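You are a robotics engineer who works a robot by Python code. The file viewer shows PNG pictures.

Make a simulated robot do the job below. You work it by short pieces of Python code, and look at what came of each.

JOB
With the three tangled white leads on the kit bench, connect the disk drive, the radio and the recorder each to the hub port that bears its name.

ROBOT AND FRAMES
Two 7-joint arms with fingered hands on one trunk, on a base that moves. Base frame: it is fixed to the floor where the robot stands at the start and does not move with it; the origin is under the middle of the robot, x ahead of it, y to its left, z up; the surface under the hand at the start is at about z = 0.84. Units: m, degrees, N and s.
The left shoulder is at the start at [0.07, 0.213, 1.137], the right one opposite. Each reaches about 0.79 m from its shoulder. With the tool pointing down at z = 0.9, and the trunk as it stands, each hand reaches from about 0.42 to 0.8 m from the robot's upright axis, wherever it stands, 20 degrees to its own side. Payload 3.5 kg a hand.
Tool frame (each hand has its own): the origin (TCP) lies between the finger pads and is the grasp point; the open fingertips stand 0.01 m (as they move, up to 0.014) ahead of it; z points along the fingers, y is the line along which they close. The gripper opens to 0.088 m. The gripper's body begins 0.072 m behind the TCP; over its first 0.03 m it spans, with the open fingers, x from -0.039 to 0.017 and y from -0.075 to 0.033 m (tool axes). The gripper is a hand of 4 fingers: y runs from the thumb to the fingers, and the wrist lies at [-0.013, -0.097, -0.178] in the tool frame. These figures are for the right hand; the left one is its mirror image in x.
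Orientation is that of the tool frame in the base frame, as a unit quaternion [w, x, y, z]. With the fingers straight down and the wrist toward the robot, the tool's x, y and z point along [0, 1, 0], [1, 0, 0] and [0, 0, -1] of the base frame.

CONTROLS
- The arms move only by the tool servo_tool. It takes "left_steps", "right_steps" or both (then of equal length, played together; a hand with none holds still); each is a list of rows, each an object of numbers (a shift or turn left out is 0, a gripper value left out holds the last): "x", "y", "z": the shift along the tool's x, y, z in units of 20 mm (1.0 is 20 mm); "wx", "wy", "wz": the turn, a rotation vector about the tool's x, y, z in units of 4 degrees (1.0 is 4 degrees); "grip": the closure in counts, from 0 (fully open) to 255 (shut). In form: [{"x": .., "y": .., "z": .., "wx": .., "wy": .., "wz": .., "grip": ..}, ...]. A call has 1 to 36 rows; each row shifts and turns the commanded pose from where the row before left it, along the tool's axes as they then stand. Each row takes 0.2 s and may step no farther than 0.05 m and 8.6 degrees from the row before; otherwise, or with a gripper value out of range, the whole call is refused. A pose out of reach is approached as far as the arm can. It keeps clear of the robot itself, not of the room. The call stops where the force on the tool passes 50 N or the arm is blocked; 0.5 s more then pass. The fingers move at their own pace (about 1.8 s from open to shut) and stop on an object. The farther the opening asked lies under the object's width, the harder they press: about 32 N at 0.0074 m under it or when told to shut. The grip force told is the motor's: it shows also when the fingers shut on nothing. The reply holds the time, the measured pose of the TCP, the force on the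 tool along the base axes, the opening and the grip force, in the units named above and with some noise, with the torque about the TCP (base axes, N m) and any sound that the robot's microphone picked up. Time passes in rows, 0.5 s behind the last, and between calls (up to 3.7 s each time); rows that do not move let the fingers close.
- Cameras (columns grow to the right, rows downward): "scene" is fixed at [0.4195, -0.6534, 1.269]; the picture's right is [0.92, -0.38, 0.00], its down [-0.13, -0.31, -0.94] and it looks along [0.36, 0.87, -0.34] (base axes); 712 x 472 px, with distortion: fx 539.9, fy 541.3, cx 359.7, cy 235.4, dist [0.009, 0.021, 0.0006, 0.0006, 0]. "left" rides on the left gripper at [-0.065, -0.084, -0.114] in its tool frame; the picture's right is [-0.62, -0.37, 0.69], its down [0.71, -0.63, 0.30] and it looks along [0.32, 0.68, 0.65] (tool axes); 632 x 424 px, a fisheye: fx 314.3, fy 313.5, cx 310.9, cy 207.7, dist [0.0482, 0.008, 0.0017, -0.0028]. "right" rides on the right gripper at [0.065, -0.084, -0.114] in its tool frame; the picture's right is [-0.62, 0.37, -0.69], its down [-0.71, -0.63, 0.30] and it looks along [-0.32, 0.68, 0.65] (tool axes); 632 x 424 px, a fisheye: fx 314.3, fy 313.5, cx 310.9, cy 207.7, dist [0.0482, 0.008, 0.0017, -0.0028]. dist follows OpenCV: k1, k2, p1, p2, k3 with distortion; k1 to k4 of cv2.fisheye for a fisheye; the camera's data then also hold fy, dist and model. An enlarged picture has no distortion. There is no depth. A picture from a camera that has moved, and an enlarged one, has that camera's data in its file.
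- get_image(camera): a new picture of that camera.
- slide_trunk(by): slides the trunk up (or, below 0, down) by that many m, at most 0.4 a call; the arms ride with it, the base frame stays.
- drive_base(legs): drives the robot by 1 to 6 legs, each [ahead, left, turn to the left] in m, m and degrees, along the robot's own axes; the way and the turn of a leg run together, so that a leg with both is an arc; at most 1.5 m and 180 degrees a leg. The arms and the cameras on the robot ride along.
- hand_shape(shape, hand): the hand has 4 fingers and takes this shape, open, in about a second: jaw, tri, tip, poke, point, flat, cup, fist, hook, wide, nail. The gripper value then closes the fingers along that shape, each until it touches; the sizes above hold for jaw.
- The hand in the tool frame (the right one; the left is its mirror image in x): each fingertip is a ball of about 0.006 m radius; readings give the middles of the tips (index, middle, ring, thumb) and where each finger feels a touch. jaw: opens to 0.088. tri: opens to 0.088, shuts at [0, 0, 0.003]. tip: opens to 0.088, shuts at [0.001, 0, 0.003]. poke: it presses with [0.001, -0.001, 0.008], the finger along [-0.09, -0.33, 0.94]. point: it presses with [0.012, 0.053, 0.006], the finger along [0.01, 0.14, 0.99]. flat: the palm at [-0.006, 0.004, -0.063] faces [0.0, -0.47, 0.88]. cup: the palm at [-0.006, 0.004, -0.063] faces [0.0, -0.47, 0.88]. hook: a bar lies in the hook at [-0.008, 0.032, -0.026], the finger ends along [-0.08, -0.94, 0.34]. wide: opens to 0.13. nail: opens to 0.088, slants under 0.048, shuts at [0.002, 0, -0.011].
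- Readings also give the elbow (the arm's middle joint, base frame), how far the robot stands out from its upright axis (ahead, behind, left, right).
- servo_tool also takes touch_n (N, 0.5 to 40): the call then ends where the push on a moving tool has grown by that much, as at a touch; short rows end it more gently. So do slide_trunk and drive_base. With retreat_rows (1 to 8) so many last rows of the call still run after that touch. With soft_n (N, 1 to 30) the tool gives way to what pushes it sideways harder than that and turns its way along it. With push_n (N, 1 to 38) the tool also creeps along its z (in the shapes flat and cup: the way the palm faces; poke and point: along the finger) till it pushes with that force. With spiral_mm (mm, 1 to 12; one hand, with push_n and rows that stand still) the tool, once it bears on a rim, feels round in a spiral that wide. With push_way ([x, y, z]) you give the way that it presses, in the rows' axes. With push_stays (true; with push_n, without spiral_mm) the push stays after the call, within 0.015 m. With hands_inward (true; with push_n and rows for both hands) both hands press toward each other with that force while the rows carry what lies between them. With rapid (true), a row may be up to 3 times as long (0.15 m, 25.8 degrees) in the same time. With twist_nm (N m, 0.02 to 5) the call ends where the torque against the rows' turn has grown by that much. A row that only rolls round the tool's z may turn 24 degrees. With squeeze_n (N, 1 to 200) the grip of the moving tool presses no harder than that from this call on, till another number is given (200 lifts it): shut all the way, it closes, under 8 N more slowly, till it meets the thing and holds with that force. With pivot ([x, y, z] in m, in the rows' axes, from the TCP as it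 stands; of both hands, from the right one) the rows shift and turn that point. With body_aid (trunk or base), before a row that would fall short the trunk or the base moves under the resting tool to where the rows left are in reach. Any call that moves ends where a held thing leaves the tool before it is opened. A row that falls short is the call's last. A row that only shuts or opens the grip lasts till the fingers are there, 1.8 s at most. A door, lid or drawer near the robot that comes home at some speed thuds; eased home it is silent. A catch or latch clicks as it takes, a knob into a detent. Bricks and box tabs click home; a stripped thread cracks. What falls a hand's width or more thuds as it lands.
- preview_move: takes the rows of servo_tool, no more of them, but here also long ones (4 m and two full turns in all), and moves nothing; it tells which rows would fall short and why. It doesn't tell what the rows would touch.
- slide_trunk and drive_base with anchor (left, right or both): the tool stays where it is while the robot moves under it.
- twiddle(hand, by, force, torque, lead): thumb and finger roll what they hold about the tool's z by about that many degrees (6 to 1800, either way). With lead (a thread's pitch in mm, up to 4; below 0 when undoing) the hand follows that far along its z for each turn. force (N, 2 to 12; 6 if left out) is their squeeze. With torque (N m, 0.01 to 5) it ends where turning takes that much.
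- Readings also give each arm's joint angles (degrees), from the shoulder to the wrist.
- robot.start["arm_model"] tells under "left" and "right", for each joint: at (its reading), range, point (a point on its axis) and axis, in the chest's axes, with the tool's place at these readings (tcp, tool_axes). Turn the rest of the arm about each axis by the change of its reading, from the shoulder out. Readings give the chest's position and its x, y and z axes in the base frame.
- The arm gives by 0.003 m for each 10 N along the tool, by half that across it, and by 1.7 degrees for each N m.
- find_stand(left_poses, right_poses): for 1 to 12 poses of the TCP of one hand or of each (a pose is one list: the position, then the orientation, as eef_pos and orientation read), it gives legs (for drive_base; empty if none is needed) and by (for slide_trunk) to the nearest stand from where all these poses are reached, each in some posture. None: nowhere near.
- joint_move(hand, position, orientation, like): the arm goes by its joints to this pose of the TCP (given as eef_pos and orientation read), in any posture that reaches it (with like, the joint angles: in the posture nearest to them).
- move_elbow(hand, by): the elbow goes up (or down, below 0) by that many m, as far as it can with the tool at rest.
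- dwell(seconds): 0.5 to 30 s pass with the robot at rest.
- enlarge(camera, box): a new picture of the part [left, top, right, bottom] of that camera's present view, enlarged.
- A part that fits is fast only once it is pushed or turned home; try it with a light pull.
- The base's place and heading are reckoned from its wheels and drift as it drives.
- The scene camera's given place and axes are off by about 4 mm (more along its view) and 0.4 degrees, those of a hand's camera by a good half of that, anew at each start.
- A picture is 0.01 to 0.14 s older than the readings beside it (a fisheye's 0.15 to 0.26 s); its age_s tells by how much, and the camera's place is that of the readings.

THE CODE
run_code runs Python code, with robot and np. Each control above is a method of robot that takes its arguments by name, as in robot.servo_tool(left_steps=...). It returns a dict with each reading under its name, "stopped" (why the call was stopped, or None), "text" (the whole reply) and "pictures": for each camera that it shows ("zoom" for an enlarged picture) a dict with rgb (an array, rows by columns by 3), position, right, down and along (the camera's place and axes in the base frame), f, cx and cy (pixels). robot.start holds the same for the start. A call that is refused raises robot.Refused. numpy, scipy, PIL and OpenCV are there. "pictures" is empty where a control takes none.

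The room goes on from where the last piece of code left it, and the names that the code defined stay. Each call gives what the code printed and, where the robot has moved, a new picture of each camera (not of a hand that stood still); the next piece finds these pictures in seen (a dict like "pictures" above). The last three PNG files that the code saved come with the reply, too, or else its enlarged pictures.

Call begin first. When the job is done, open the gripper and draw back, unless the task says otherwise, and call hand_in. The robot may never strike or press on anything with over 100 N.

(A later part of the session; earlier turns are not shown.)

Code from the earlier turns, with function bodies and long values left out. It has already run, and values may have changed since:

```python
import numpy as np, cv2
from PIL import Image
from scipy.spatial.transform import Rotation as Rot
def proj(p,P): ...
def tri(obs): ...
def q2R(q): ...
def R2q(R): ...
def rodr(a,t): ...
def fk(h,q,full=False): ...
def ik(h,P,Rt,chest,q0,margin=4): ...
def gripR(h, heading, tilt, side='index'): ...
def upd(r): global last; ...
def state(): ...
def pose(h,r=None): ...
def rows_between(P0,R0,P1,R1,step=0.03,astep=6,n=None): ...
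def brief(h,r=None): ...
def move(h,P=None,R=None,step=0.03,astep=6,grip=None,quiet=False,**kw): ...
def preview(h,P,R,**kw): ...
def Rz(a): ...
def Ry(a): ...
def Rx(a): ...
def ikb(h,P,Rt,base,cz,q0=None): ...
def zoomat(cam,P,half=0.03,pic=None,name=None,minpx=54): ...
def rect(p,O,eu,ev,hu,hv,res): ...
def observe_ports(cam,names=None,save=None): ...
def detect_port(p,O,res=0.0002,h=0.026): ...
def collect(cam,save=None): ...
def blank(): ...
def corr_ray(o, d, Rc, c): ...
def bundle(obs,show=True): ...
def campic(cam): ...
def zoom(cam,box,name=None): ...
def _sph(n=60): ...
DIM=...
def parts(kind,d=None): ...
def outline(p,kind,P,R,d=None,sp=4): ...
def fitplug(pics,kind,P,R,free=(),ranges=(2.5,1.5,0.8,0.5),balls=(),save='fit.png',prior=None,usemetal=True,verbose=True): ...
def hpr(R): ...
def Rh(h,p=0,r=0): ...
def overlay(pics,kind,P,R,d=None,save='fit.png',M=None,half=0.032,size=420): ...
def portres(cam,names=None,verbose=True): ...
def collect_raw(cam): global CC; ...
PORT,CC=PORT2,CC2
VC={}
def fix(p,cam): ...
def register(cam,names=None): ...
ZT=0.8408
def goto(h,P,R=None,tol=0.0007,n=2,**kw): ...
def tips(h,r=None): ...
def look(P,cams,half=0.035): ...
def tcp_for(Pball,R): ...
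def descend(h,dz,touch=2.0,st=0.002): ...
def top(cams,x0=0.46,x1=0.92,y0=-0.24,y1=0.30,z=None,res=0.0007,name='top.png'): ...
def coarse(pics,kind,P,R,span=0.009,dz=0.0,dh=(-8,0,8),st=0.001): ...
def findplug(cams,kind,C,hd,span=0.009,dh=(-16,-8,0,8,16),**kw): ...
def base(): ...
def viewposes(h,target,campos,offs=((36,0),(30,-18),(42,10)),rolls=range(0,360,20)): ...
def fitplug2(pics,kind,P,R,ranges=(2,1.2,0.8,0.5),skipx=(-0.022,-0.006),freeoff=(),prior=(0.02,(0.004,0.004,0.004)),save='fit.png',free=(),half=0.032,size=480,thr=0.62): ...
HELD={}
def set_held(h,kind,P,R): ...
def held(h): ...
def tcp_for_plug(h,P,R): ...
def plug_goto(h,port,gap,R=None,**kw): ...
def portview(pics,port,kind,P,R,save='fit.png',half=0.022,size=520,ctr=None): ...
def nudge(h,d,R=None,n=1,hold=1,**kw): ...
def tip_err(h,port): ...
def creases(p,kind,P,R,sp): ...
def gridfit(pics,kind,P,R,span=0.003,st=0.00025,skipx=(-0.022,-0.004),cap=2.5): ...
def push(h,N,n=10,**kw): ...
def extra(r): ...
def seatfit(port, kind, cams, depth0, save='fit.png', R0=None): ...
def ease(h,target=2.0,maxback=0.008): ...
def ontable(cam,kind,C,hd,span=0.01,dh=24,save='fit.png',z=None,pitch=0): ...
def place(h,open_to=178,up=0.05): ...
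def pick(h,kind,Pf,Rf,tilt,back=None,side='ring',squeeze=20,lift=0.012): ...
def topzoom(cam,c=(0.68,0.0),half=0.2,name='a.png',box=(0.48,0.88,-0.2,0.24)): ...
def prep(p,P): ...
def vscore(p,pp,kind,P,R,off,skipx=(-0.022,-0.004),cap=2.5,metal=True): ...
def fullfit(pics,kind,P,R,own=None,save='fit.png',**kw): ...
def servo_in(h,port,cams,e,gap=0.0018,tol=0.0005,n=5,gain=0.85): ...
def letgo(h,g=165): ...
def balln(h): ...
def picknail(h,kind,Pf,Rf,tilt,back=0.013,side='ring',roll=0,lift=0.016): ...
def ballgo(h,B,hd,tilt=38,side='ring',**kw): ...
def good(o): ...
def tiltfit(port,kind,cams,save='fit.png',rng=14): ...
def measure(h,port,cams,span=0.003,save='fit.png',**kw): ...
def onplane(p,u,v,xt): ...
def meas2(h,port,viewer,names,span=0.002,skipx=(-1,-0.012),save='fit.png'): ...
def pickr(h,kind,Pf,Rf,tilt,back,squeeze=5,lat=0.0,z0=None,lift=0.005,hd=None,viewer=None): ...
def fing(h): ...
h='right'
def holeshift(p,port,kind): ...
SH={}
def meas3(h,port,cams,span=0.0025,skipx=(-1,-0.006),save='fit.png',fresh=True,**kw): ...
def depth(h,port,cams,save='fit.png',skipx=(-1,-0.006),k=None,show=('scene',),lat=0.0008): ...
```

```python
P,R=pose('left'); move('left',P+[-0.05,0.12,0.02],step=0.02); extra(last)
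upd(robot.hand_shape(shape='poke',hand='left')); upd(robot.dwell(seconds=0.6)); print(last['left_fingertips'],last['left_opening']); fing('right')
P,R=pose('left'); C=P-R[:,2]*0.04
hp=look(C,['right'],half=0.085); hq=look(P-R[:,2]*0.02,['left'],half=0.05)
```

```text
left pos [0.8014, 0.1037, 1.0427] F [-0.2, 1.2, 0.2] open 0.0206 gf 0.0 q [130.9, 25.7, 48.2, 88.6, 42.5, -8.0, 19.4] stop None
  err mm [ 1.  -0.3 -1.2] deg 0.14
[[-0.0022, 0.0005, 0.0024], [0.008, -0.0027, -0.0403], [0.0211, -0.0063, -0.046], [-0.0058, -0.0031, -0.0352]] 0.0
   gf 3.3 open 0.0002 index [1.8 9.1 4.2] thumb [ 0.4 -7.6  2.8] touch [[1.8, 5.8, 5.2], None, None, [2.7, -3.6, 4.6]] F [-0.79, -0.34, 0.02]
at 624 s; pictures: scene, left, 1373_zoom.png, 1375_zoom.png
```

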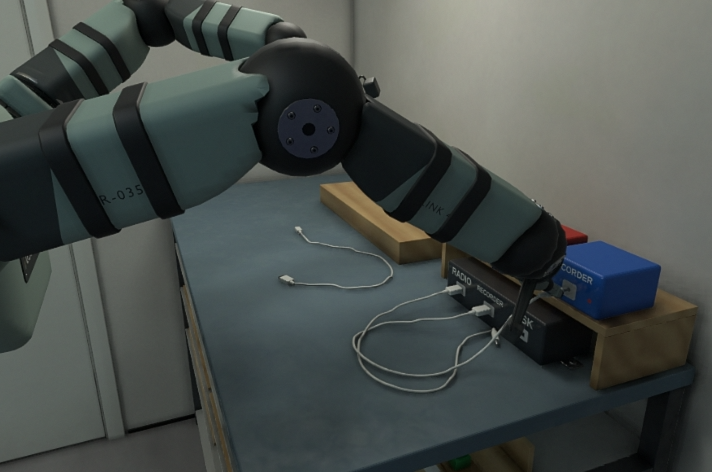

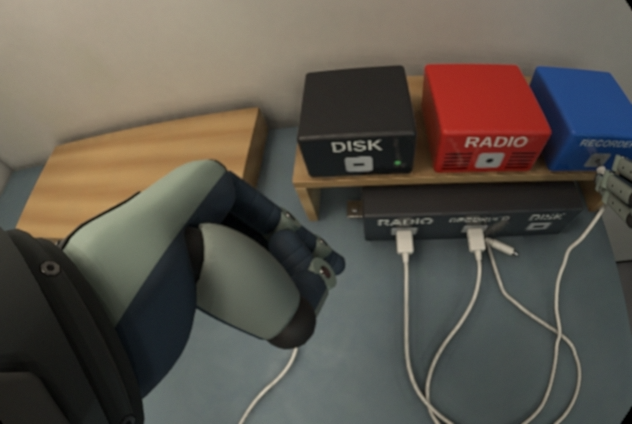

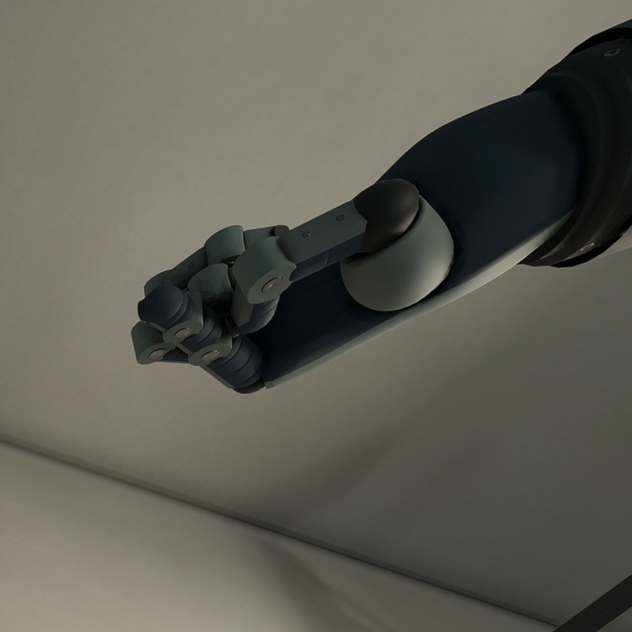

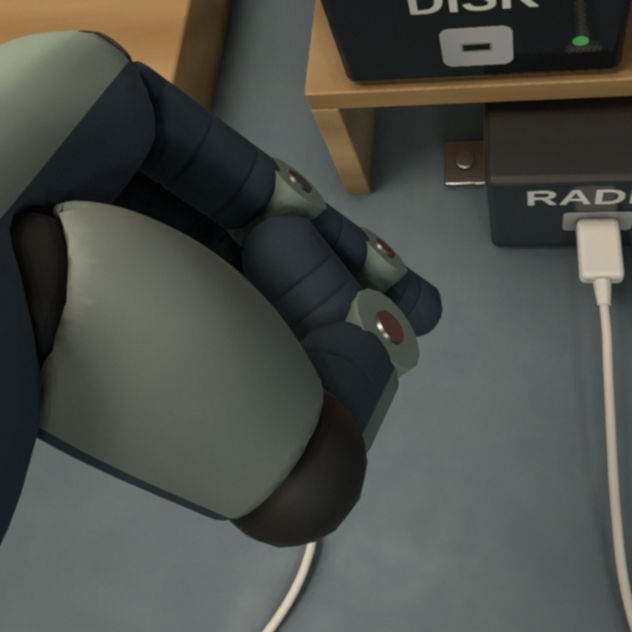

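```python
def hand_caps(shape):
    W=(-0.013,-0.097,-0.178); FL=(-0.012,-0.058,-0.138)
    c=[((0.006,0.019,-0.074),(0.0,-0.05,-0.132),0.014),((-0.0096,0.021,-0.072),FL,0.014),((-0.026,0.018,-0.072),(-0.024,-0.05,-0.132),0.014),
       (FL,W,0.036),((0.004,-0.032,-0.09),(0.003,-0.036,-0.07),0.017),((0.066,-0.088,-0.118),(0.068,-0.092,-0.122),0.02),((0.066,-0.088,-0.118),(0.0,-0.07,-0.15),0.01),
       ((-0.0096,0.025,-0.067),(-0.011,0.027,-0.025),0.009),((-0.011,0.027,-0.025),(-0.008,0.004,-0.028),0.008),((-0.008,0.004,-0.028),(-0.007,-0.003,-0.044),0.007),
       ((-0.028,0.021,-0.068),(-0.027,0.021,-0.027),0.009),((-0.027,0.021,-0.027),(-0.023,0.0,-0.033),0.008),((-0.023,0.0,-0.033),(-0.021,-0.005,-0.05),0.007)]
    if shape=='tip':
        c+=[((0.008,0.024,-0.07),(0.003,0.028,-0.032),0.009),((0.003,0.028,-0.032),(0.002,0.018,-0.01),0.008),((0.002,0.018,-0.01),(0.0015,0.009,0.004),0.007),
            ((0.002,-0.036,-0.062),(0,-0.022,-0.014),0.009),((0,-0.022,-0.014),(0,-0.008,0.003),0.007)]
    if shape=='poke':
        c+=[((0.008,0.024,-0.07),(0.004,0.008,-0.02),0.008),((0.004,0.008,-0.02),(0.002,0.0005,0.0024),0.006),
            ((0.002,-0.036,-0.062),(0.003,-0.022,-0.03),0.009),((0.003,-0.022,-0.03),(0.0058,-0.003,-0.035),0.007)]
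    if shape=='point':
        c+=[((0.008,0.026,-0.07),(0.011,0.047,-0.025),0.008),((0.011,0.047,-0.025),(0.012,0.052,0.0),0.006),
            ((0.002,-0.036,-0.062),(0.003,-0.022,-0.03),0.009),((0.003,-0.022,-0.03),(0.0058,-0.003,-0.035),0.007)]
    S=[]
    for a,b,r in c:
        a,b=np.array(a),np.array(b); n=max(2,int(np.linalg.norm(b-a)/(r*0.6))+2)
        S+=[np.r_[a+(b-a)*t,r] for t in np.linspace(0,1,n)]
    return np.array(S)
HS={s:hand_caps(s) for s in ('tip','poke','point')}
def world(hh,shape,P,R):
    S=HS[shape].copy()
    if hh=='left': S[:,0]*=-1
    return np.c_[S[:,:3]@R.T+P,S[:,3]]
def clear(A,B): return (np.linalg.norm(A[:,None,:3]-B[None,:,:3],axis=2)-A[:,None,3]-B[None,:,3]).min()
BOX=[((0.898,-0.156,ZT),(1.0,0.095,0.907)),((0.927,-0.215,0.925),(1.05,0.16,0.936)),((0.9293,-0.205,0.936),(1.02,0.14,1.0)),((0.927,-0.215,ZT),(1.05,-0.2,0.93)),((0.477,-0.232,0.7),(1.1,1.0,ZT))]
def envclear(A):
    return min((np.linalg.norm(np.maximum(0,np.maximum(np.array(a)-A[:,:3],A[:,:3]-np.array(b))),axis=1)-A[:,3]).min() for a,b in BOX)
TIPL={'poke':(np.array([-0.0022,0.0005,0.0024]),np.array([0.09,-0.33,0.94])),'point':(np.array([-0.012,0.052,0.0]),np.array([-0.01,0.14,0.99]))}
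def pusher(shape,ball,yaw,pitch,roll):
    t,d=TIPL[shape]; d=d/np.linalg.norm(d); ex=np.array([1.,0,0]); ex=ex-d*(ex@d); ex/=np.linalg.norm(ex); Ft=np.stack([d,np.cross(ex,d),ex],1)   # finger, side, ring side
    Rw=Rh(yaw,pitch)@Rot.from_rotvec([np.radians(roll),0,0]).as_matrix(); R=Rw@Ft.T; return ball-R@t,R
def holder(Pr,Rr,axis_pt,rho):
    Q=Rot.from_rotvec([np.radians(rho),0,0]).as_matrix(); return axis_pt+Q@(Pr-axis_pt),Q@Rr
Pr,Rr=pose('right'); tailJ=PORT['REC']-[0.0093+0.0372,0,0]; ballp=tailJ-[0.005,0,0]; print(tailJ,Pr)
res=[]
for rho in (0,25,45,65):
    A=world('right','tip',*holder(Pr,Rr,PORT['REC'],rho))
    for sh in ('poke','point'):
        for yaw in range(-45,1,15):
            for pt in (-20,-10,0,10,20):
                for ro in range(-180,180,15):
                    P,R=pusher(sh,ballp,yaw,pt,ro); w=P+R@np.array([0,-0.097,-0.178]); dw=np.linalg.norm(w-[0.248,0.193,1.135])
                    if dw>0.575: continue
                    B=world('left',sh,P,R); res.append((round(clear(A,B)*1000,1),round(envclear(B)*1000,1),round(envclear(A)*1000,1),rho,sh,yaw,pt,ro,round(dw,3),np.round(w,2)))
for rho in (0,25,45,65):
    for sh in ('poke','point'):
        for r in sorted([r for r in res if r[3]==rho and r[4]==sh and r[1]>6],key=lambda r:-r[0])[:6]: print(r)
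```

```text
[ 0.8828 -0.1561  0.953 ] [ 0.9015 -0.1546  0.9583]
(np.float64(12.0), np.float64(32.1), np.float64(18.2), 0, 'poke', -45, 10, 150, np.float64(0.568), array([ 0.68, -0.15,  0.99]))
(np.float64(12.0), np.float64(26.8), np.float64(18.2), 0, 'poke', -45, 20, 150, np.float64(0.571), array([ 0.67, -0.15,  0.97]))
(np.float64(11.6), np.float64(30.3), np.float64(18.2), 0, 'poke', -45, 20, 135, np.float64(0.554), array([ 0.68, -0.12,  1.  ]))
(np.float64(9.1), np.float64(37.4), np.float64(18.2), 0, 'poke', -45, 0, 150, np.float64(0.571), array([ 0.68, -0.16,  1.02]))
(np.float64(8.8), np.float64(39.4), np.float64(18.2), 0, 'poke', 0, 20, 15, np.float64(0.555), array([ 0.73, -0.01,  0.96]))
(np.float64(7.1), np.float64(37.0), np.float64(18.2), 0, 'poke', -30, 20, 120, np.float64(0.565), array([ 0.69, -0.15,  1.02]))
(np.float64(11.8), np.float64(19.2), np.float64(18.2), 0, 'point', -45, 10, -180, np.float64(0.554), array([ 0.66, -0.11,  0.91]))
(np.float64(11.8), np.float64(44.2), np.float64(18.2), 0, 'point', -45, 10, 150, np.float64(0.523), array([ 0.66, -0.09,  0.97]))
(np.float64(11.8), np.float64(44.2), np.float64(18.2), 0, 'point', -45, 10, 165, np.float64(0.537), array([ 0.65, -0.1 ,  0.94]))
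(np.float64(11.8), np.float64(44.2), np.float64(18.2), 0, 'point', -45, 20, 135, np.float64(0.521), array([ 0.66, -0.07,  0.96]))
(np.float64(11.8), np.float64(44.2), np.float64(18.2), 0, 'point', -45, 20, 150, np.float64(0.535), array([ 0.66, -0.09,  0.93]))
(np.float64(11.8), np.float64(17.6), np.float64(18.2), 0, 'point', -45, 20, 165, np.float64(0.555), array([ 0.66, -0.11,  0.91]))
(np.float64(12.0), np.float64(32.1), np.float64(18.2), 25, 'poke', -45, 10, 150, np.float64(0.568), array([ 0.68, -0.15,  0.99]))
(np.float64(12.0), np.float64(30.3), np.float64(18.2), 25, 'poke', -45, 20, 135, np.float64(0.554), array([ 0.68, -0.12,  1.  ]))
(np.float64(12.0), np.float64(26.8), np.float64(18.2), 25, 'poke', -45, 20, 150, np.float64(0.571), array([ 0.67, -0.15,  0.97]))
(np.float64(10.1), np.float64(44.3), np.float64(18.2), 25, 'poke', -15, 20, 45, np.float64(0.548), array([ 0.74, -0.02,  1.02]))
(np.float64(10.0), np.float64(44.4), np.float64(18.2), 25, 'poke', -15, 20, 30, np.float64(0.561), array([0.76, 0.01, 0.99]))
(np.float64(9.4), np.float64(39.4), np.float64(18.2), 25, 'poke', 0, 20, 15, np.float64(0.555), array([ 0.73, -0.01,  0.96]))
(np.float64(11.8), np.float64(44.2), np.float64(18.2), 25, 'point', -45, -10, -180, np.float64(0.526), array([ 0.65, -0.1 ,  0.98]))
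(np.float64(11.8), np.float64(44.2), np.float64(18.2), 25, 'point', -45, -10, -165, np.float64(0.532), array([ 0.65, -0.1 ,  0.95]))
(np.float64(11.8), np.float64(30.4), np.float64(18.2), 25, 'point', -45, -10, -150, np.float64(0.541), array([ 0.66, -0.08,  0.92]))
(np.float64(11.8), np.float64(9.0), np.float64(18.2), 25, 'point', -45, -10, -135, np.float64(0.551), array([ 0.67, -0.06,  0.89]))
(np.float64(11.8), np.float64(44.2), np.float64(18.2), 25, 'point', -45, -10, 165, np.float64(0.523), array([ 0.66, -0.11,  1.01]))
(np.float64(11.8), np.float64(44.2), np.float64(18.2), 25, 'point', -45, 0, -180, np.float64(0.536), array([ 0.65, -0.1 ,  0.94]))
(np.float64(12.0), np.float64(32.1), np.float64(18.2), 45, 'poke', -45, 10, 150, np.float64(0.568), array([ 0.68, -0.15,  0.99]))
(np.float64(12.0), np.float64(34.6), np.float64(18.2), 45, 'poke', -45, 20, 120, np.float64(0.544), array([ 0.69, -0.1 ,  1.02]))
(np.float64(12.0), np.float64(30.3), np.float64(18.2), 45, 'poke', -45, 20, 135, np.float64(0.554), array([ 0.68, -0.12,  1.  ]))
(np.float64(12.0), np.float64(26.8), np.float64(18.2), 45, 'poke', -45, 20, 150, np.float64(0.571), array([ 0.67, -0.15,  0.97]))
(np.float64(11.9), np.float64(44.3), np.float64(18.2), 45, 'poke', -45, 20, 75, np.float64(0.565), array([ 0.77, -0.01,  1.05]))
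(np.float64(11.9), np.float64(44.3), np.float64(18.2), 45, 'poke', -30, 20, 75, np.float64(0.548), array([ 0.73, -0.04,  1.05]))
(np.float64(11.8), np.float64(44.2), np.float64(18.2), 45, 'point', -45, -20, -180, np.float64(0.524), array([ 0.66, -0.11,  1.01]))
(np.float64(11.8), np.float64(44.2), np.float64(18.2), 45, 'point', -45, -20, -165, np.float64(0.523), array([ 0.65, -0.1 ,  0.98]))
(np.float64(11.8), np.float64(44.2), np.float64(18.2), 45, 'point', -45, -20, -150, np.float64(0.525), array([ 0.66, -0.08,  0.95]))
(np.float64(11.8), np.float64(39.3), np.float64(18.2), 45, 'point', -45, -20, -135, np.float64(0.53), array([ 0.67, -0.06,  0.93]))
(np.float64(11.8), np.float64(31.8), np.float64(18.2), 45, 'point', -45, -20, -120, np.float64(0.538), array([ 0.68, -0.04,  0.92]))
(np.float64(11.8), np.float64(26.8), np.float64(18.2), 45, 'point', -45, -20, -105, np.float64(0.548), array([ 0.7 , -0.01,  0.91]))
(np.float64(12.0), np.float64(37.4), np.float64(18.0), 65, 'poke', -45, 0, 150, np.float64(0.571), array([ 0.68, -0.16,  1.02]))
(np.float64(12.0), np.float64(32.1), np.float64(18.0), 65, 'poke', -45, 10, 150, np.float64(0.568), array([ 0.68, -0.15,  0.99]))
(np.float64(11.9), np.float64(44.3), np.float64(18.0), 65, 'poke', -45, 10, 90, np.float64(0.565), array([ 0.75, -0.05,  1.08]))
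(np.float64(11.9), np.float64(44.2), np.float64(18.0), 65, 'poke', -45, 10, 105, np.float64(0.556), array([ 0.73, -0.08,  1.07]))
(np.float64(11.9), np.float64(39.7), np.float64(18.0), 65, 'poke', -45, 10, 120, np.float64(0.553), array([ 0.7 , -0.11,  1.05]))
(np.float64(11.9), np.float64(35.5), np.float64(18.0), 65, 'poke', -45, 10, 135, np.float64(0.557), array([ 0.69, -0.13,  1.02]))
(np.float64(11.8), np.float64(44.2), np.float64(18.0), 65, 'point', -45, -20, -180, np.float64(0.524), array([ 0.66, -0.11,  1.01]))
(np.float64(11.8), np.float64(44.2), np.float64(18.0), 65, 'point', -45, -20, -165, np.float64(0.523), array([ 0.65, -0.1 ,  0.98]))
(np.float64(11.8), np.float64(44.2), np.float64(18.0), 65, 'point', -45, -20, -150, np.float64(0.525), array([ 0.66, -0.08,  0.95]))
(np.float64(11.8), np.float64(39.3), np.float64(18.0), 65, 'point', -45, -20, -135, np.float64(0.53), array([ 0.67, -0.06,  0.93]))
(np.float64(11.8), np.float64(31.8), np.float64(18.0), 65, 'point', -45, -20, -120, np.float64(0.538), array([ 0.68, -0.04,  0.92]))
(np.float64(11.8), np.float64(26.8), np.float64(18.0), 65, 'point', -45, -20, -105, np.float64(0.548), array([ 0.7 , -0.01,  0.91]))
at 624 s; pictures: none, as the robot has not moved
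```

```python
def search(Pr,Rr,O,ballp,rhos=(0,20,40,60,80),shapes=('poke','point'),maxab=0.1,top=4):
    res=[]
    for rho in rhos:
        Ph,Rhh=holder(Pr,Rr,O,rho); A=world('right','tip',Ph,Rhh)
        qh,eh,eah=ikb('right',Ph,Rhh,base(),last['chest position'][2],np.array(last['right_joint angles']))
        print('rho',rho,np.round(qh),round(eh*1000,1),round(envclear(A)*1000))
        for sh in shapes:
            out=[]
            for yaw in range(-30,16,5):
                for pt in range(-25,26,5):
                    if np.hypot(yaw,pt)>27: continue
                    for ro in range(-180,180,10):
                        Rw=Rh(yaw,pt)@Rot.from_rotvec([np.radians(ro),0,0]).as_matrix()
                        if abs(Rw[0,2])>maxab: continue
                        P,R=pusher(sh,ballp,yaw,pt,ro); w=P+R@np.array([0,-0.097,-0.178]); dw=np.linalg.norm(w-[0.248,0.193,1.135])
                        if dw>0.572: continue
                        B=world('left',sh,P,R); ec=envclear(B)
                        if ec>0.012: out.append((float(round(clear(A,B)*1000,1)),float(round(ec*1000)),rho,sh,yaw,pt,ro,float(round(dw,3)),np.round(w,2),float(round(Rw[0,2],2)),float(round(Rw[0,1],2))))
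            out.sort(key=lambda r:-r[0]); res+=out
            for r in out[:top]:
                P,R=pusher(sh,ballp,*r[4:7]); q,e_,ea=ikb('left',P,R,base(),last['chest position'][2],np.array([110,0,30,60,0,0,-90.])); print('  ',r,np.round(q),round(e_*1000,1),round(ea,1))
    return res
res=search(Pr,Rr,PORT['REC'],ballp)
```

```text
rho 0 [ 111.   12.    7.   58.  -37.   -9. -102.] 0.0 18
   (7.5, 44.0, 0, 'poke', 15, 20, 40, 0.543, array([ 0.69, -0.1 ,  1.01]), -0.09, -0.41) [ 100.  -19.   41.   52.   15.   24. -156.] 0.0 0.0
   (5.5, 44.0, 0, 'poke', 10, 25, 70, 0.568, array([ 0.69, -0.15,  1.03]), 0.02, -0.45) [ 102.  -19.   45.   54.   25.   20. -168.] 15.0 14.9
   (5.3, 44.0, 0, 'poke', 10, 25, 60, 0.554, array([ 0.69, -0.13,  1.02]), -0.06, -0.45) [ 101.  -19.   45.   53.   22.   22. -168.] 8.0 7.6
   (5.1, 44.0, 0, 'poke', 15, 15, 30, 0.539, array([ 0.7 , -0.08,  1.  ]), -0.09, -0.35) [ 103.  -19.   31.   56.    2.   24. -142.] 0.0 0.0
   (11.8, 44.0, 0, 'point', -25, 5, 160, 0.571, array([ 0.65, -0.18,  0.97]), -0.07, -0.42) [ 72. -19.  74.  42. -12.  61.  24.] 4.6 4.3
   (11.8, 44.0, 0, 'point', -25, 10, 150, 0.564, array([ 0.65, -0.17,  0.97]), -0.08, -0.44) [ 116.  -19.   42.   79.   30.   30. -168.] 71.5 76.4
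   (11.8, 33.0, 0, 'point', -15, -20, -120, 0.57, array([ 0.65, -0.15,  0.92]), 0.06, -0.42) [ 71. -19.  55.  37. -23.  64. -50.] 0.6 0.6
   (11.8, 44.0, 0, 'point', -10, -25, -110, 0.564, array([ 0.65, -0.15,  0.93]), 0.02, -0.45) [ 72. -17.  60.  43. -22.  65. -63.] 0.0 0.0
rho 20 [ 99.  20.  18.  49. -49. -10. -96.] 0.0 18
   (7.1, 44.0, 20, 'poke', 10, 25, 60, 0.554, array([ 0.69, -0.13,  1.02]), -0.06, -0.45) [ 101.  -19.   45.   53.   22.   22. -168.] 8.0 7.6
   (5.5, 44.0, 20, 'poke', 5, 25, 70, 0.559, array([ 0.69, -0.13,  1.03]), -0.06, -0.43) [ 104.  -19.   42.   55.   21.   18. -168.] 12.9 12.8
   (5.2, 44.0, 20, 'poke', 5, 20, 60, 0.549, array([ 0.7 , -0.11,  1.04]), -0.09, -0.34) [ 102.  -19.   43.   52.   21.   14. -168.] 4.9 4.7
   (5.2, 44.0, 20, 'poke', 10, 25, 70, 0.568, array([ 0.69, -0.15,  1.03]), 0.02, -0.45) [ 102.  -19.   45.   54.   25.   20. -168.] 15.0 14.9
   (11.8, 33.0, 20, 'point', -15, -20, -120, 0.57, array([ 0.65, -0.15,  0.92]), 0.06, -0.42) [ 71. -19.  55.  37. -23.  64. -50.] 0.6 0.6
   (11.8, 44.0, 20, 'point', -10, -25, -110, 0.564, array([ 0.65, -0.15,  0.93]), 0.02, -0.45) [ 72. -17.  60.  43. -22.  65. -63.] 0.0 0.0
   (11.8, 44.0, 20, 'point', -10, -25, -100, 0.554, array([ 0.65, -0.13,  0.93]), 0.1, -0.44) [ 76. -13.  55.  49. -22.  64. -67.] 0.0 0.0
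   (11.8, 44.0, 20, 'point', -5, -25, -100, 0.565, array([ 0.65, -0.15,  0.93]), 0.01, -0.43) [ 74. -17.  57.  43. -19.  67. -67.] 0.0 0.0
rho 40 [ 80.  23.  44.  32. -56. -21. -92.] 0.0 18
   (7.0, 44.0, 40, 'poke', 0, 25, 80, 0.565, array([ 0.69, -0.14,  1.03]), -0.07, -0.42) [ 106.  -19.   39.   58.   20.   15. -168.] 18.0 18.6
   (6.3, 41.0, 40, 'poke', -5, 25, 90, 0.57, array([ 0.69, -0.15,  1.03]), -0.09, -0.42) [ 108.  -19.   37.   60.   19.   13. -168.] 23.2 25.1
   (4.6, 44.0, 40, 'poke', 0, 20, 80, 0.568, array([ 0.7 , -0.14,  1.05]), -0.06, -0.34) [ 107.  -19.   39.   56.   20.   10. -168.] 17.2 18.2
   (4.6, 44.0, 40, 'poke', 5, 25, 70, 0.559, array([ 0.69, -0.13,  1.03]), -0.06, -0.43) [ 104.  -19.   42.   55.   21.   18. -168.] 12.9 12.8
   (11.8, 14.0, 40, 'point', -25, 0, -10, 0.561, array([0.75, 0.04, 0.94]), 0.07, 0.42) [  81.   -7.   19.   27.  -51.   14. -122.] 0.0 0.0
   (11.8, 23.0, 40, 'point', -25, 5, 0, 0.559, array([0.75, 0.04, 0.95]), -0.08, 0.42) [  83.   -8.   14.   30.  -51.   19. -130.] 0.0 0.0
   (11.8, 14.0, 40, 'point', -20, 0, -10, 0.549, array([0.73, 0.03, 0.94]), 0.06, 0.34) [  87.   -7.   17.   41.  -48.   26. -125.] 0.0 0.0
   (11.8, 23.0, 40, 'point', -20, 5, 0, 0.548, array([0.73, 0.03, 0.95]), -0.08, 0.34) [  90.   -9.   12.   43.  -48.   29. -133.] 0.0 0.0
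rho 60 [  62.   20.   97.   25.  -41.  -47. -109.] 0.1 18
   (4.4, 41.0, 60, 'poke', -5, 25, 90, 0.57, array([ 0.69, -0.15,  1.03]), -0.09, -0.42) [ 108.  -19.   37.   60.   19.   13. -168.] 23.2 25.1
   (0.6, 44.0, 60, 'poke', 5, 15, 50, 0.544, array([ 0.71, -0.08,  1.04]), -0.1, -0.25) [ 103.  -19.   39.   51.   15.    9. -160.] 0.0 0.0
   (0.3, 44.0, 60, 'poke', 0, 10, 60, 0.555, array([ 0.72, -0.09,  1.07]), -0.09, -0.15) [ 104.  -19.   41.   47.   19.   -3. -168.] 2.9 2.9
   (0.2, 44.0, 60, 'poke', 5, 10, 50, 0.548, array([ 0.71, -0.08,  1.05]), -0.04, -0.19) [ 104.  -19.   40.   48.   16.    2. -159.] 0.0 0.0
   (11.8, 44.0, 60, 'point', -25, -10, 10, 0.547, array([0.76, 0.03, 1.02]), 0.08, 0.44) [  99.   -7.   17.   46.  -37.    6. -129.] 0.0 0.0
   (11.8, 44.0, 60, 'point', -25, -5, 0, 0.55, array([0.75, 0.04, 0.98]), 0.08, 0.42) [  92.   -6.   18.   42.  -44.   12. -128.] 0.0 0.0
   (11.8, 44.0, 60, 'point', -25, -5, 10, 0.546, array([0.75, 0.03, 1.  ]), 0.0, 0.43) [  97.   -8.   15.   46.  -40.   12. -132.] 0.0 0.0
   (11.8, 44.0, 60, 'point', -25, -5, 20, 0.542, array([0.75, 0.03, 1.02]), -0.07, 0.42) [ 102.  -10.   12.   50.  -37.   11. -136.] 0.0 0.0
rho 80 [  57.   10.  136.   14.  -13.  -67. -134.] 0.2 5
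   (6.5, 27.0, 80, 'poke', -5, 5, 0, 0.568, array([0.75, 0.01, 0.96]), -0.09, 0.09) [  77.  -10.   32.   19.  -46.   -6. -136.] 0.1 0.1
   (4.8, 34.0, 80, 'poke', -5, 0, 0, 0.565, array([0.75, 0.01, 0.97]), 0.0, 0.09) [  81.  -10.   25.   24.  -46.   -2. -127.] 0.0 0.0
   (4.0, 13.0, 80, 'poke', 0, 0, -10, 0.565, array([ 0.74, -0.  ,  0.94]), 0.0, 0.0) [  78.  -12.   17.   22.  -48.   14. -118.] 0.0 0.0
   (3.5, 44.0, 80, 'poke', -10, 0, 10, 0.569, array([0.77, 0.01, 0.99]), -0.03, 0.17) [  83.   -9.   32.   24.  -40.  -17. -137.] 0.0 0.0
   (11.8, 44.0, 80, 'point', -25, -10, 10, 0.547, array([0.76, 0.03, 1.02]), 0.08, 0.44) [  99.   -7.   17.   46.  -37.    6. -129.] 0.0 0.0
   (11.8, 44.0, 80, 'point', -25, -10, 20, 0.545, array([0.76, 0.02, 1.04]), 0.0, 0.45) [ 103.  -10.   14.   48.  -34.    4. -133.] 0.0 0.0
   (11.8, 44.0, 80, 'point', -25, -10, 30, 0.544, array([0.76, 0.01, 1.06]), -0.08, 0.44) [ 107.  -13.   11.   50.  -30.    2. -136.] 0.0 0.0
   (11.8, 44.0, 80, 'point', -25, -5, 0, 0.55, array([0.75, 0.04, 0.98]), 0.08, 0.42) [  92.   -6.   18.   42.  -44.   12. -128.] 0.0 0.0
at 624 s; pictures: none, as the robot has not moved
```

```python
for rho in (0,15,30,40):
    A=world('right','tip',*holder(Pr,Rr,PORT['REC'],rho)); out=[]
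    for yaw in range(-30,11,5):
        for pt in range(-15,21,5):
            for ro in range(-30,61,10):
                Rw=Rh(yaw,pt)@Rot.from_rotvec([np.radians(ro),0,0]).as_matrix()
                if abs(Rw[0,2])>0.12: continue
                P,R=pusher('point',ballp,yaw,pt,ro); B=world('left','point',P,R); c=clear(A,B); ec=envclear(B)
                if c>0.004 and ec>0.02: out.append((round(float(np.hypot(yaw,pt)),1),yaw,pt,ro,round(float(c)*1000,1),round(float(ec)*1000),round(float(Rw[0,2]),2)))
    print('rho',rho)
    for r in sorted(out)[:9]:
        P,R=pusher('point',ballp,*r[1:4]); q,e_,ea=ikb('left',P,R,base(),last['chest position'][2],np.array([95,-8,15,45,-45,20,-130.])); print('  ',r,np.round(q),round(e_*1000,1),round(ea,1))
```

```text
rho 0
rho 15
rho 30
   (0.0, 0, 0, 0, 4.3, 35, 0.0) [  99.   -8.   31.   67.  -20.   47. -136.] 0.0 0.0
   (5.0, -5, 0, 0, 5.7, 35, 0.0) [  99.   -8.   26.   65.  -27.   43. -135.] 0.0 0.0
   (5.0, 0, -5, -10, 7.7, 26, 0.09) [  96.   -6.   35.   66.  -23.   47. -131.] 0.0 0.0
   (5.0, 0, 5, 0, 6.2, 23, -0.09) [  96.  -10.   28.   64.  -27.   51. -141.] 0.0 0.0
   (7.1, -5, -5, -10, 7.8, 26, 0.1) [  97.   -6.   30.   64.  -28.   41. -129.] 0.0 0.0
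   (7.1, -5, 5, 0, 7.7, 23, -0.09) [  96.   -9.   23.   61.  -33.   46. -140.] 0.0 0.0
   (7.1, 5, -5, -10, 7.3, 26, 0.07) [  95.   -6.   40.   67.  -17.   51. -133.] 0.0 0.0
   (7.1, 5, 5, 0, 4.6, 23, -0.09) [  95.  -10.   33.   65.  -21.   55. -142.] 0.0 0.0
   (10.0, -10, 0, 0, 6.0, 35, 0.0) [  98.   -8.   21.   61.  -33.   37. -134.] 0.0 0.0
rho 40
   (0.0, 0, 0, 0, 10.2, 35, 0.0) [  99.   -8.   31.   67.  -20.   47. -136.] 0.0 0.0
   (0.0, 0, 0, 10, 4.3, 44, 0.0) [ 104.  -10.   31.   69.  -10.   44. -135.] 0.0 0.0
   (5.0, -5, 0, 0, 10.7, 35, 0.0) [  99.   -8.   26.   65.  -27.   43. -135.] 0.0 0.0
   (5.0, -5, 0, 10, 6.0, 44, -0.02) [ 104.  -11.   25.   68.  -18.   40. -135.] 0.0 0.0
   (5.0, 0, -5, -10, 11.8, 26, 0.09) [  96.   -6.   35.   66.  -23.   47. -131.] 0.0 0.0
   (5.0, 0, -5, 0, 7.7, 44, 0.09) [ 102.   -8.   34.   69.  -14.   43. -130.] 0.0 0.0
   (5.0, 0, 5, 0, 11.8, 23, -0.09) [  96.  -10.   28.   64.  -27.   51. -141.] 0.0 0.0
   (5.0, 0, 5, 10, 5.9, 44, -0.09) [ 101.  -11.   29.   68.  -16.   49. -141.] 0.0 0.0
   (5.0, 5, 0, 0, 9.2, 35, 0.0) [  97.   -8.   37.   67.  -14.   52. -137.] 0.0 0.0
at 624 s; pictures: none, as the robot has not moved
```

```python
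h='right'; cp=np.array([0.0017,0.0008,0.0045])
def meanpose(h,n=4):
    Ps=[];Rs=[]
    for i in range(n):
        upd(robot.dwell(seconds=0.5)); P,R=pose(h); Ps.append(P); Rs.append(R)
    return np.mean(Ps,0),Rot.from_matrix(Rs).mean().as_matrix()
P0,R0=meanpose(h,2); A0=P0+R0@cp; print(A0)
def rollstep(h,deg,d=(0,0,0),n=5,**kw):
    P,R=pose(h); A=P+R@cp; Q=Rot.from_rotvec([np.radians(deg),0,0]).as_matrix()
    r=nudge(h,A+Q@(P-A)-P+np.array(d),Q@R,n=n,hold=1,**kw); upd(robot.dwell(seconds=0.5)); P,R=pose(h); print('   axis pt off mm',np.round((P+R@cp-A0)*1000,1),last['right_joint angles']); fing(h); return r
for i in range(2):
    r=rollstep(h,10,touch_n=2.5)
    if r['stopped']: break
pics=look(PORT['REC']-[0.015,0,0],['right','scene'],half=0.04)
```

```text
[ 0.904  -0.1538  0.9542]
  moved mm [ 0.6 -1.9 -1.3] asked [ 0.  -0.7 -0.2] F [-2.4, 0.3, 0.0] chest z 1.1375 
   axis pt off mm [ 0.5 -1.  -1. ] [107.5, 16.5, 10.5, 58.1, -43.7, -6.9, -100.5]
   gf 3.6 open 0.0007 index [1.8 9.1 4.2] thumb [-0.1 -7.9  2.6] touch [[1.5, 5.0, 5.1], None, None, [1.6, -3.5, 4.9]] F [-0.85, -0.32, 0.03]
  moved mm [-0.1 -0.7  0. ] asked [ 0.  -0.6 -0.3] F [-0.8, -0.9, 0.3] chest z 1.1375 
   axis pt off mm [-0.4 -0.8 -0.5] [101.3, 20.3, 16.0, 52.9, -50.0, -7.5, -97.2]
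   gf 3.0 open 0.0008 index [1.8 9.1 4.2] thumb [-0.1 -7.9  2.6] touch [[1.3, 5.1, 5.3], None, None, [1.9, -3.6, 5.0]] F [-0.21, 0.45, 0.02]
at 629 s; pictures: scene, right, 1384_zoom.png, 1386_zoom.png
```

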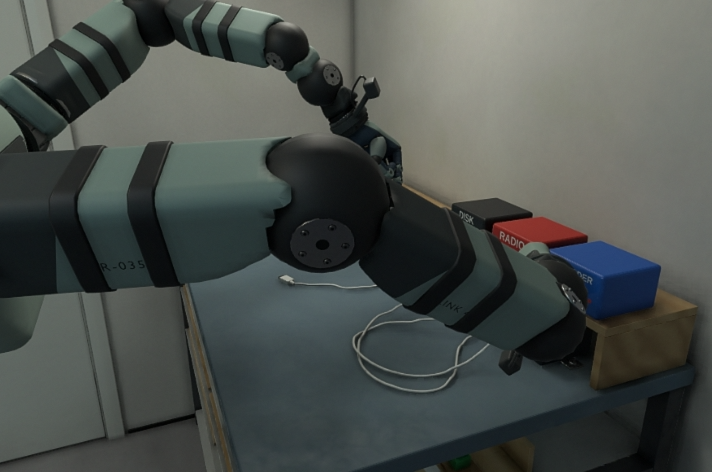

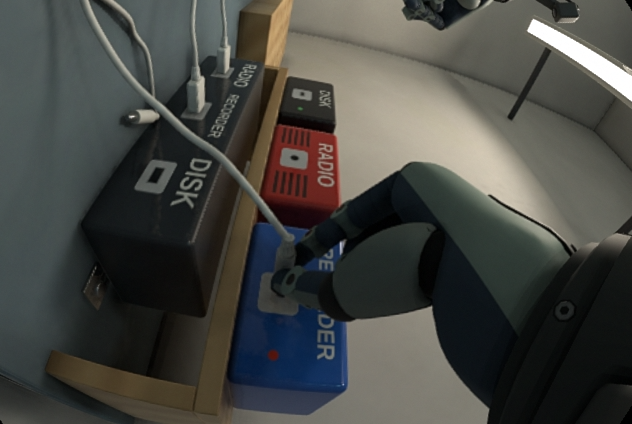

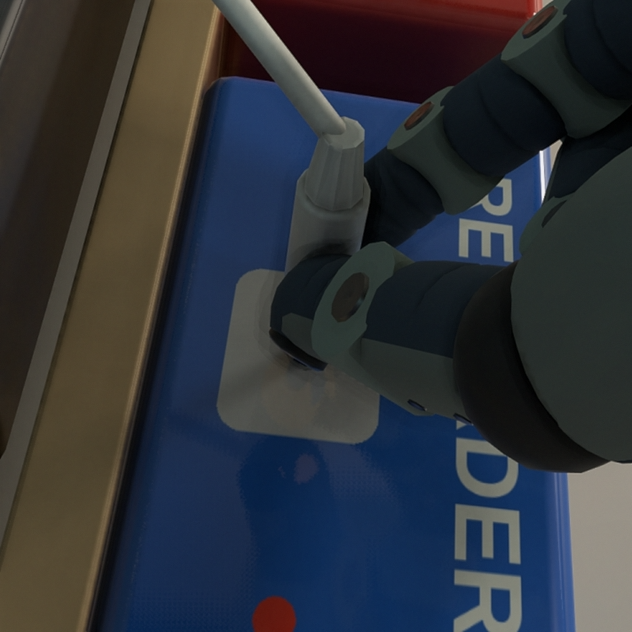

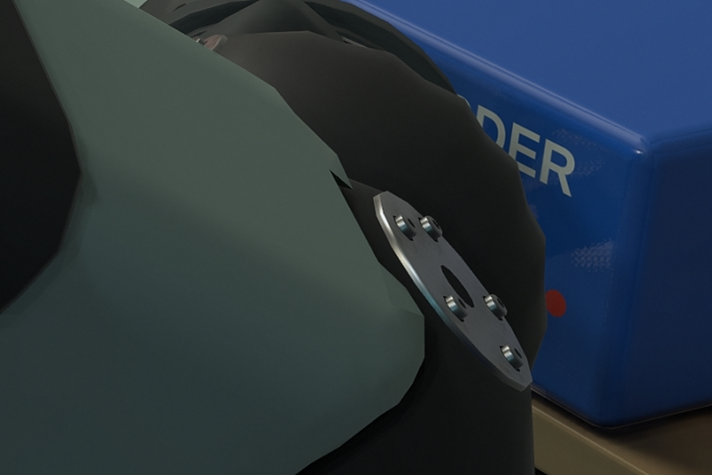

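```python
for i in range(2):
    r=rollstep(h,9,touch_n=2.5); print(last['right_elbow'],last['chest position'])
    if r['stopped']: break
pics=look(PORT['REC']-[0.015,0,0],['right','scene'],half=0.04)
```

```text
moved mm [ 2.5 -1.4  0. ] asked [ 0.  -0.5 -0.4] F [-1.0, -0.7, -0.2] chest z 1.1375 
   axis pt off mm [ 2.  -1.7 -0.3] [94.4, 22.3, 22.1, 46.4, -55.2, -8.6, -93.1]
   gf 2.9 open 0.0008 index [1.  8.9 3.7] thumb [-0.2 -6.8  3.5] touch [[1.7, 4.8, 5.5], None, None, [1.8, -3.4, 5.5]] F [-0.58, -0.18, 0.11]
[0.525, -0.332, 1.1316] [0.1795, -0.0195, 1.1375]
  moved mm [ 0.9  0.  -0.5] asked [ 0.  -0.5 -0.5] F [-2.4, -1.1, 0.7] chest z 1.1375 stopped in row 6 (right hand): the force on the tool changed by as much as was asked; the commanded pose now lies on the row's line, as far along as the tool got
   axis pt off mm [ 2.9 -1.4 -0.4] [86.5, 22.4, 29.4, 37.2, -59.5, -11.0, -88.3]
   gf 5.1 open 0.0016 index [1.  8.9 3.7] thumb [-0.3 -6.5  3.1] touch [[1.7, 4.3, 4.5], None, None, [1.9, -3.0, 5.6]] F [-2.02, -0.17, 0.14]
[0.52, -0.333, 1.0949] [0.1802, -0.0195, 1.1358]
at 633 s; pictures: scene, right, 1393_zoom.png, 1395_zoom.png
```

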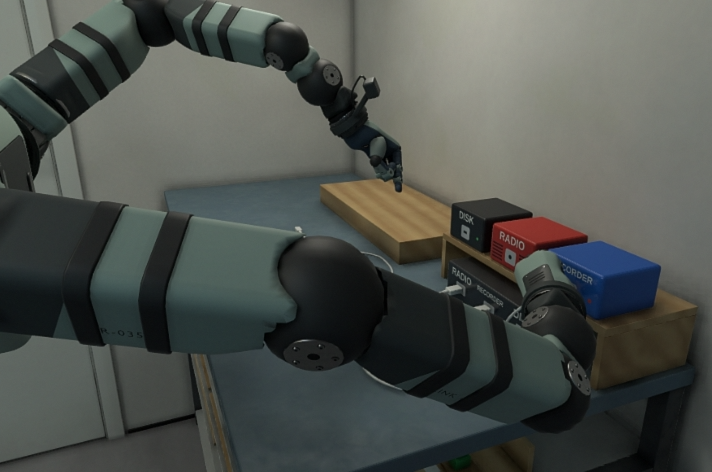

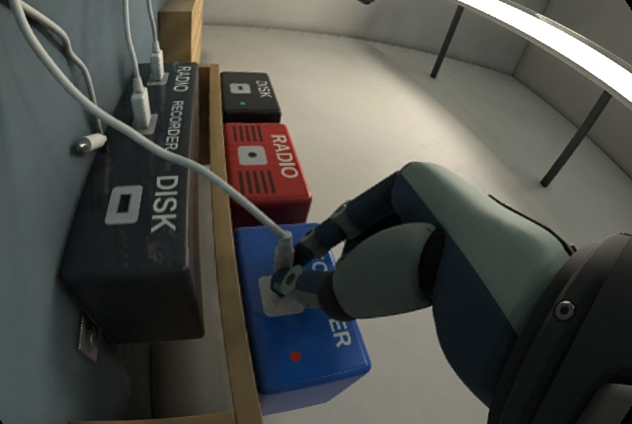

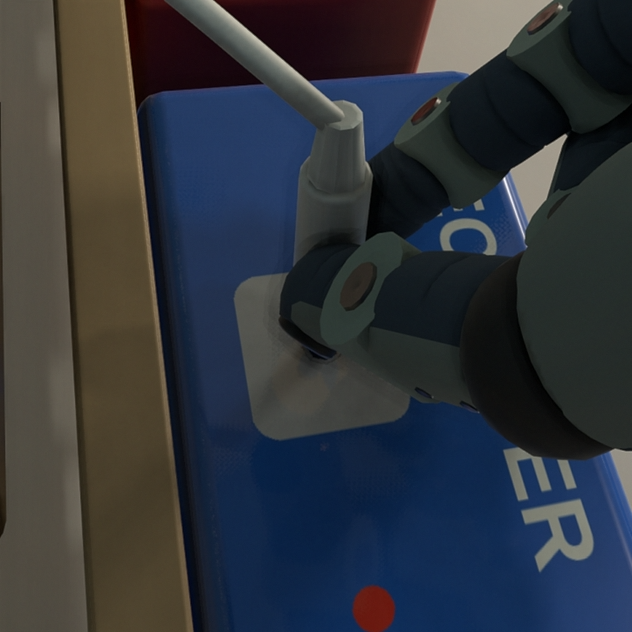

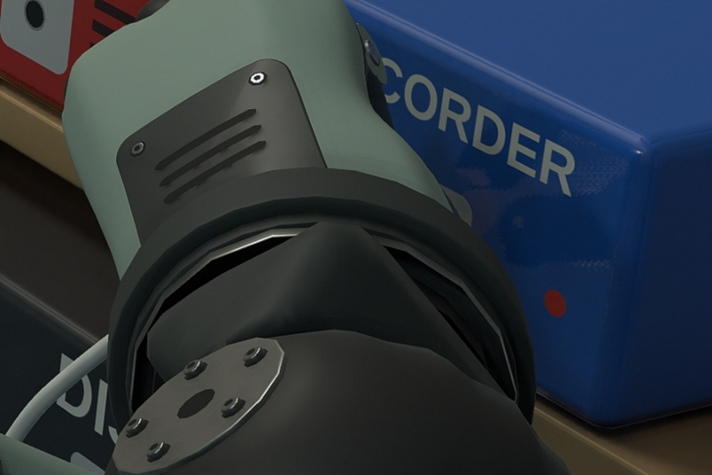

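```python
upd(robot.hand_shape(shape='point',hand='left')); upd(robot.dwell(seconds=0.5)); print(last['left_fingertips']); fing('right')
Pr,Rr=pose('right'); A=world('right','tip',Pr,Rr)
tailJ=PORT['REC']-[0.009+0.0372,0,0]; ballp=tailJ-[0.005,0,0]
way=[pusher('point',ballp+d,-5,0,0) for d in ([-0.09,0.17,0.09],[-0.07,0.06,0.03],[-0.05,0.012,0.0],[-0.02,0.002,0],[0,0,0],[0.009,0,0])]
Pp,Rp=pose('left'); rows=[]
for P,R in way:
    B=world('left','point',P,R); print(np.round(P,3),'clear',round(clear(A,B)*1000,1),'env',round(envclear(B)*1000,1))
    rows+=rows_between(Pp,Rp,P,R,step=0.04,astep=8); Pp,Rp=P,R
print(len(rows)); print(robot.preview_move(left_steps=rows[:36])['text'])
```

```text
[[-0.0107, 0.0488, 0.002], [0.0081, -0.006, -0.0477], [0.0213, -0.0081, -0.0528], [-0.0145, 0.0264, -0.0222]]
   gf 4.7 open 0.0 index [1.9 3.1 2.9] thumb [-0.8 -3.3  2.1] touch None F [0.29, -0.77, 0.13]
[0.785 0.066 1.055] clear 173.5 env 124.7
[ 0.805 -0.044  0.995] clear 60.4 env 64.7
[ 0.825 -0.092  0.965] clear 33.5 env 34.7
[ 0.855 -0.102  0.965] clear 21.2 env 34.7
[ 0.875 -0.104  0.965] clear 9.8 env 34.7
[ 0.884 -0.104  0.965] clear 5.3 env 34.7
29
every row is in reach
left fingertips at the last pose, as now bent (base frame): [[0.888, -0.153, 0.954], [0.835, -0.101, 0.972], [0.83, -0.099, 0.985], [0.863, -0.131, 0.95]]
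at 635 s; pictures: scene
```

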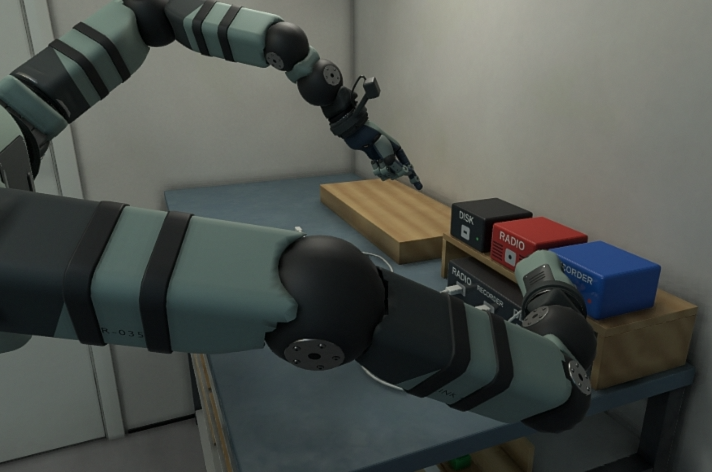

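```python
print([l for l in last['text'].split('\n') if 'heard' in l or 'sound' in l or 'left the' in l], last['stopped'])
r=robot.get_image(camera='right'); Image.fromarray(r['pictures']['right']['rgb']).save('r.png')
r=robot.get_image(camera='left'); Image.fromarray(r['pictures']['left']['rgb']).save('l.png')
z=zoomat('right',PORT['REC']-[0.02,0,0.01],0.05); Image.fromarray(z['rgb']).save('z.png')
```

```text
[] None
at 635 s; pictures: r.png, l.png, z.png
```

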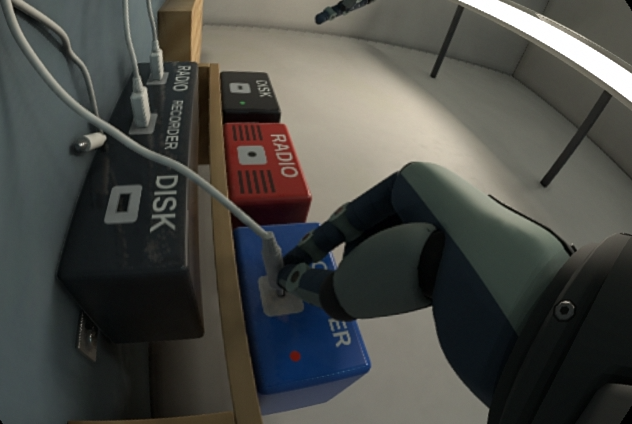

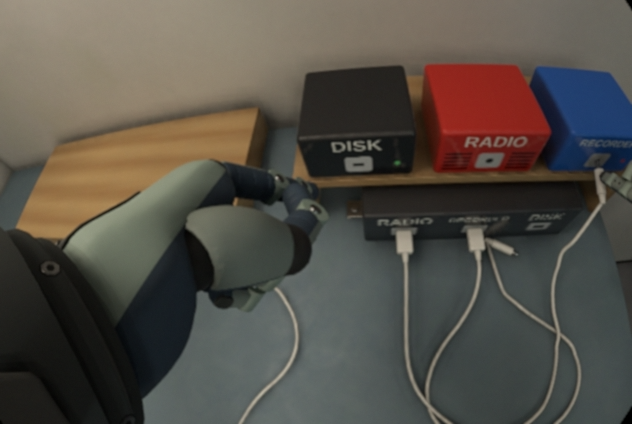

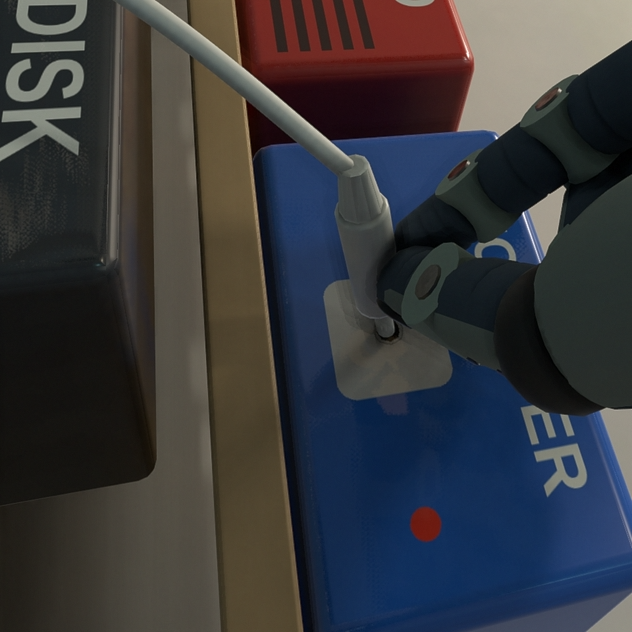

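```python
VC.pop('left',None); VC.pop('right',None)
register('left',['DISK','RADIO']); register('right',['RADIO','DISK','hDISK'])
pa=look(PORT['REC']-[0.025,0,0.005],['right','left'],half=0.04)
upd(robot.dwell(seconds=1.0))
pb=look(PORT['REC']-[0.025,0,0.005],['right','left'],half=0.04)
Image.fromarray(np.vstack([np.hstack([p['rgb'] for p in pa]),np.hstack([p['rgb'] for p in pb])])).save('cmp.png')
```

```text
reg left ['DISK', 'RADIO'] [0.24 0.43 0.26] [-0.06  0.01  0.07] max res 0.02
reg right ['RADIO', 'DISK', 'hDISK'] [-0.3   0.14  0.09] [-0.   -0.12  0.02] max res 0.11
at 636 s; pictures: scene, cmp.png
```

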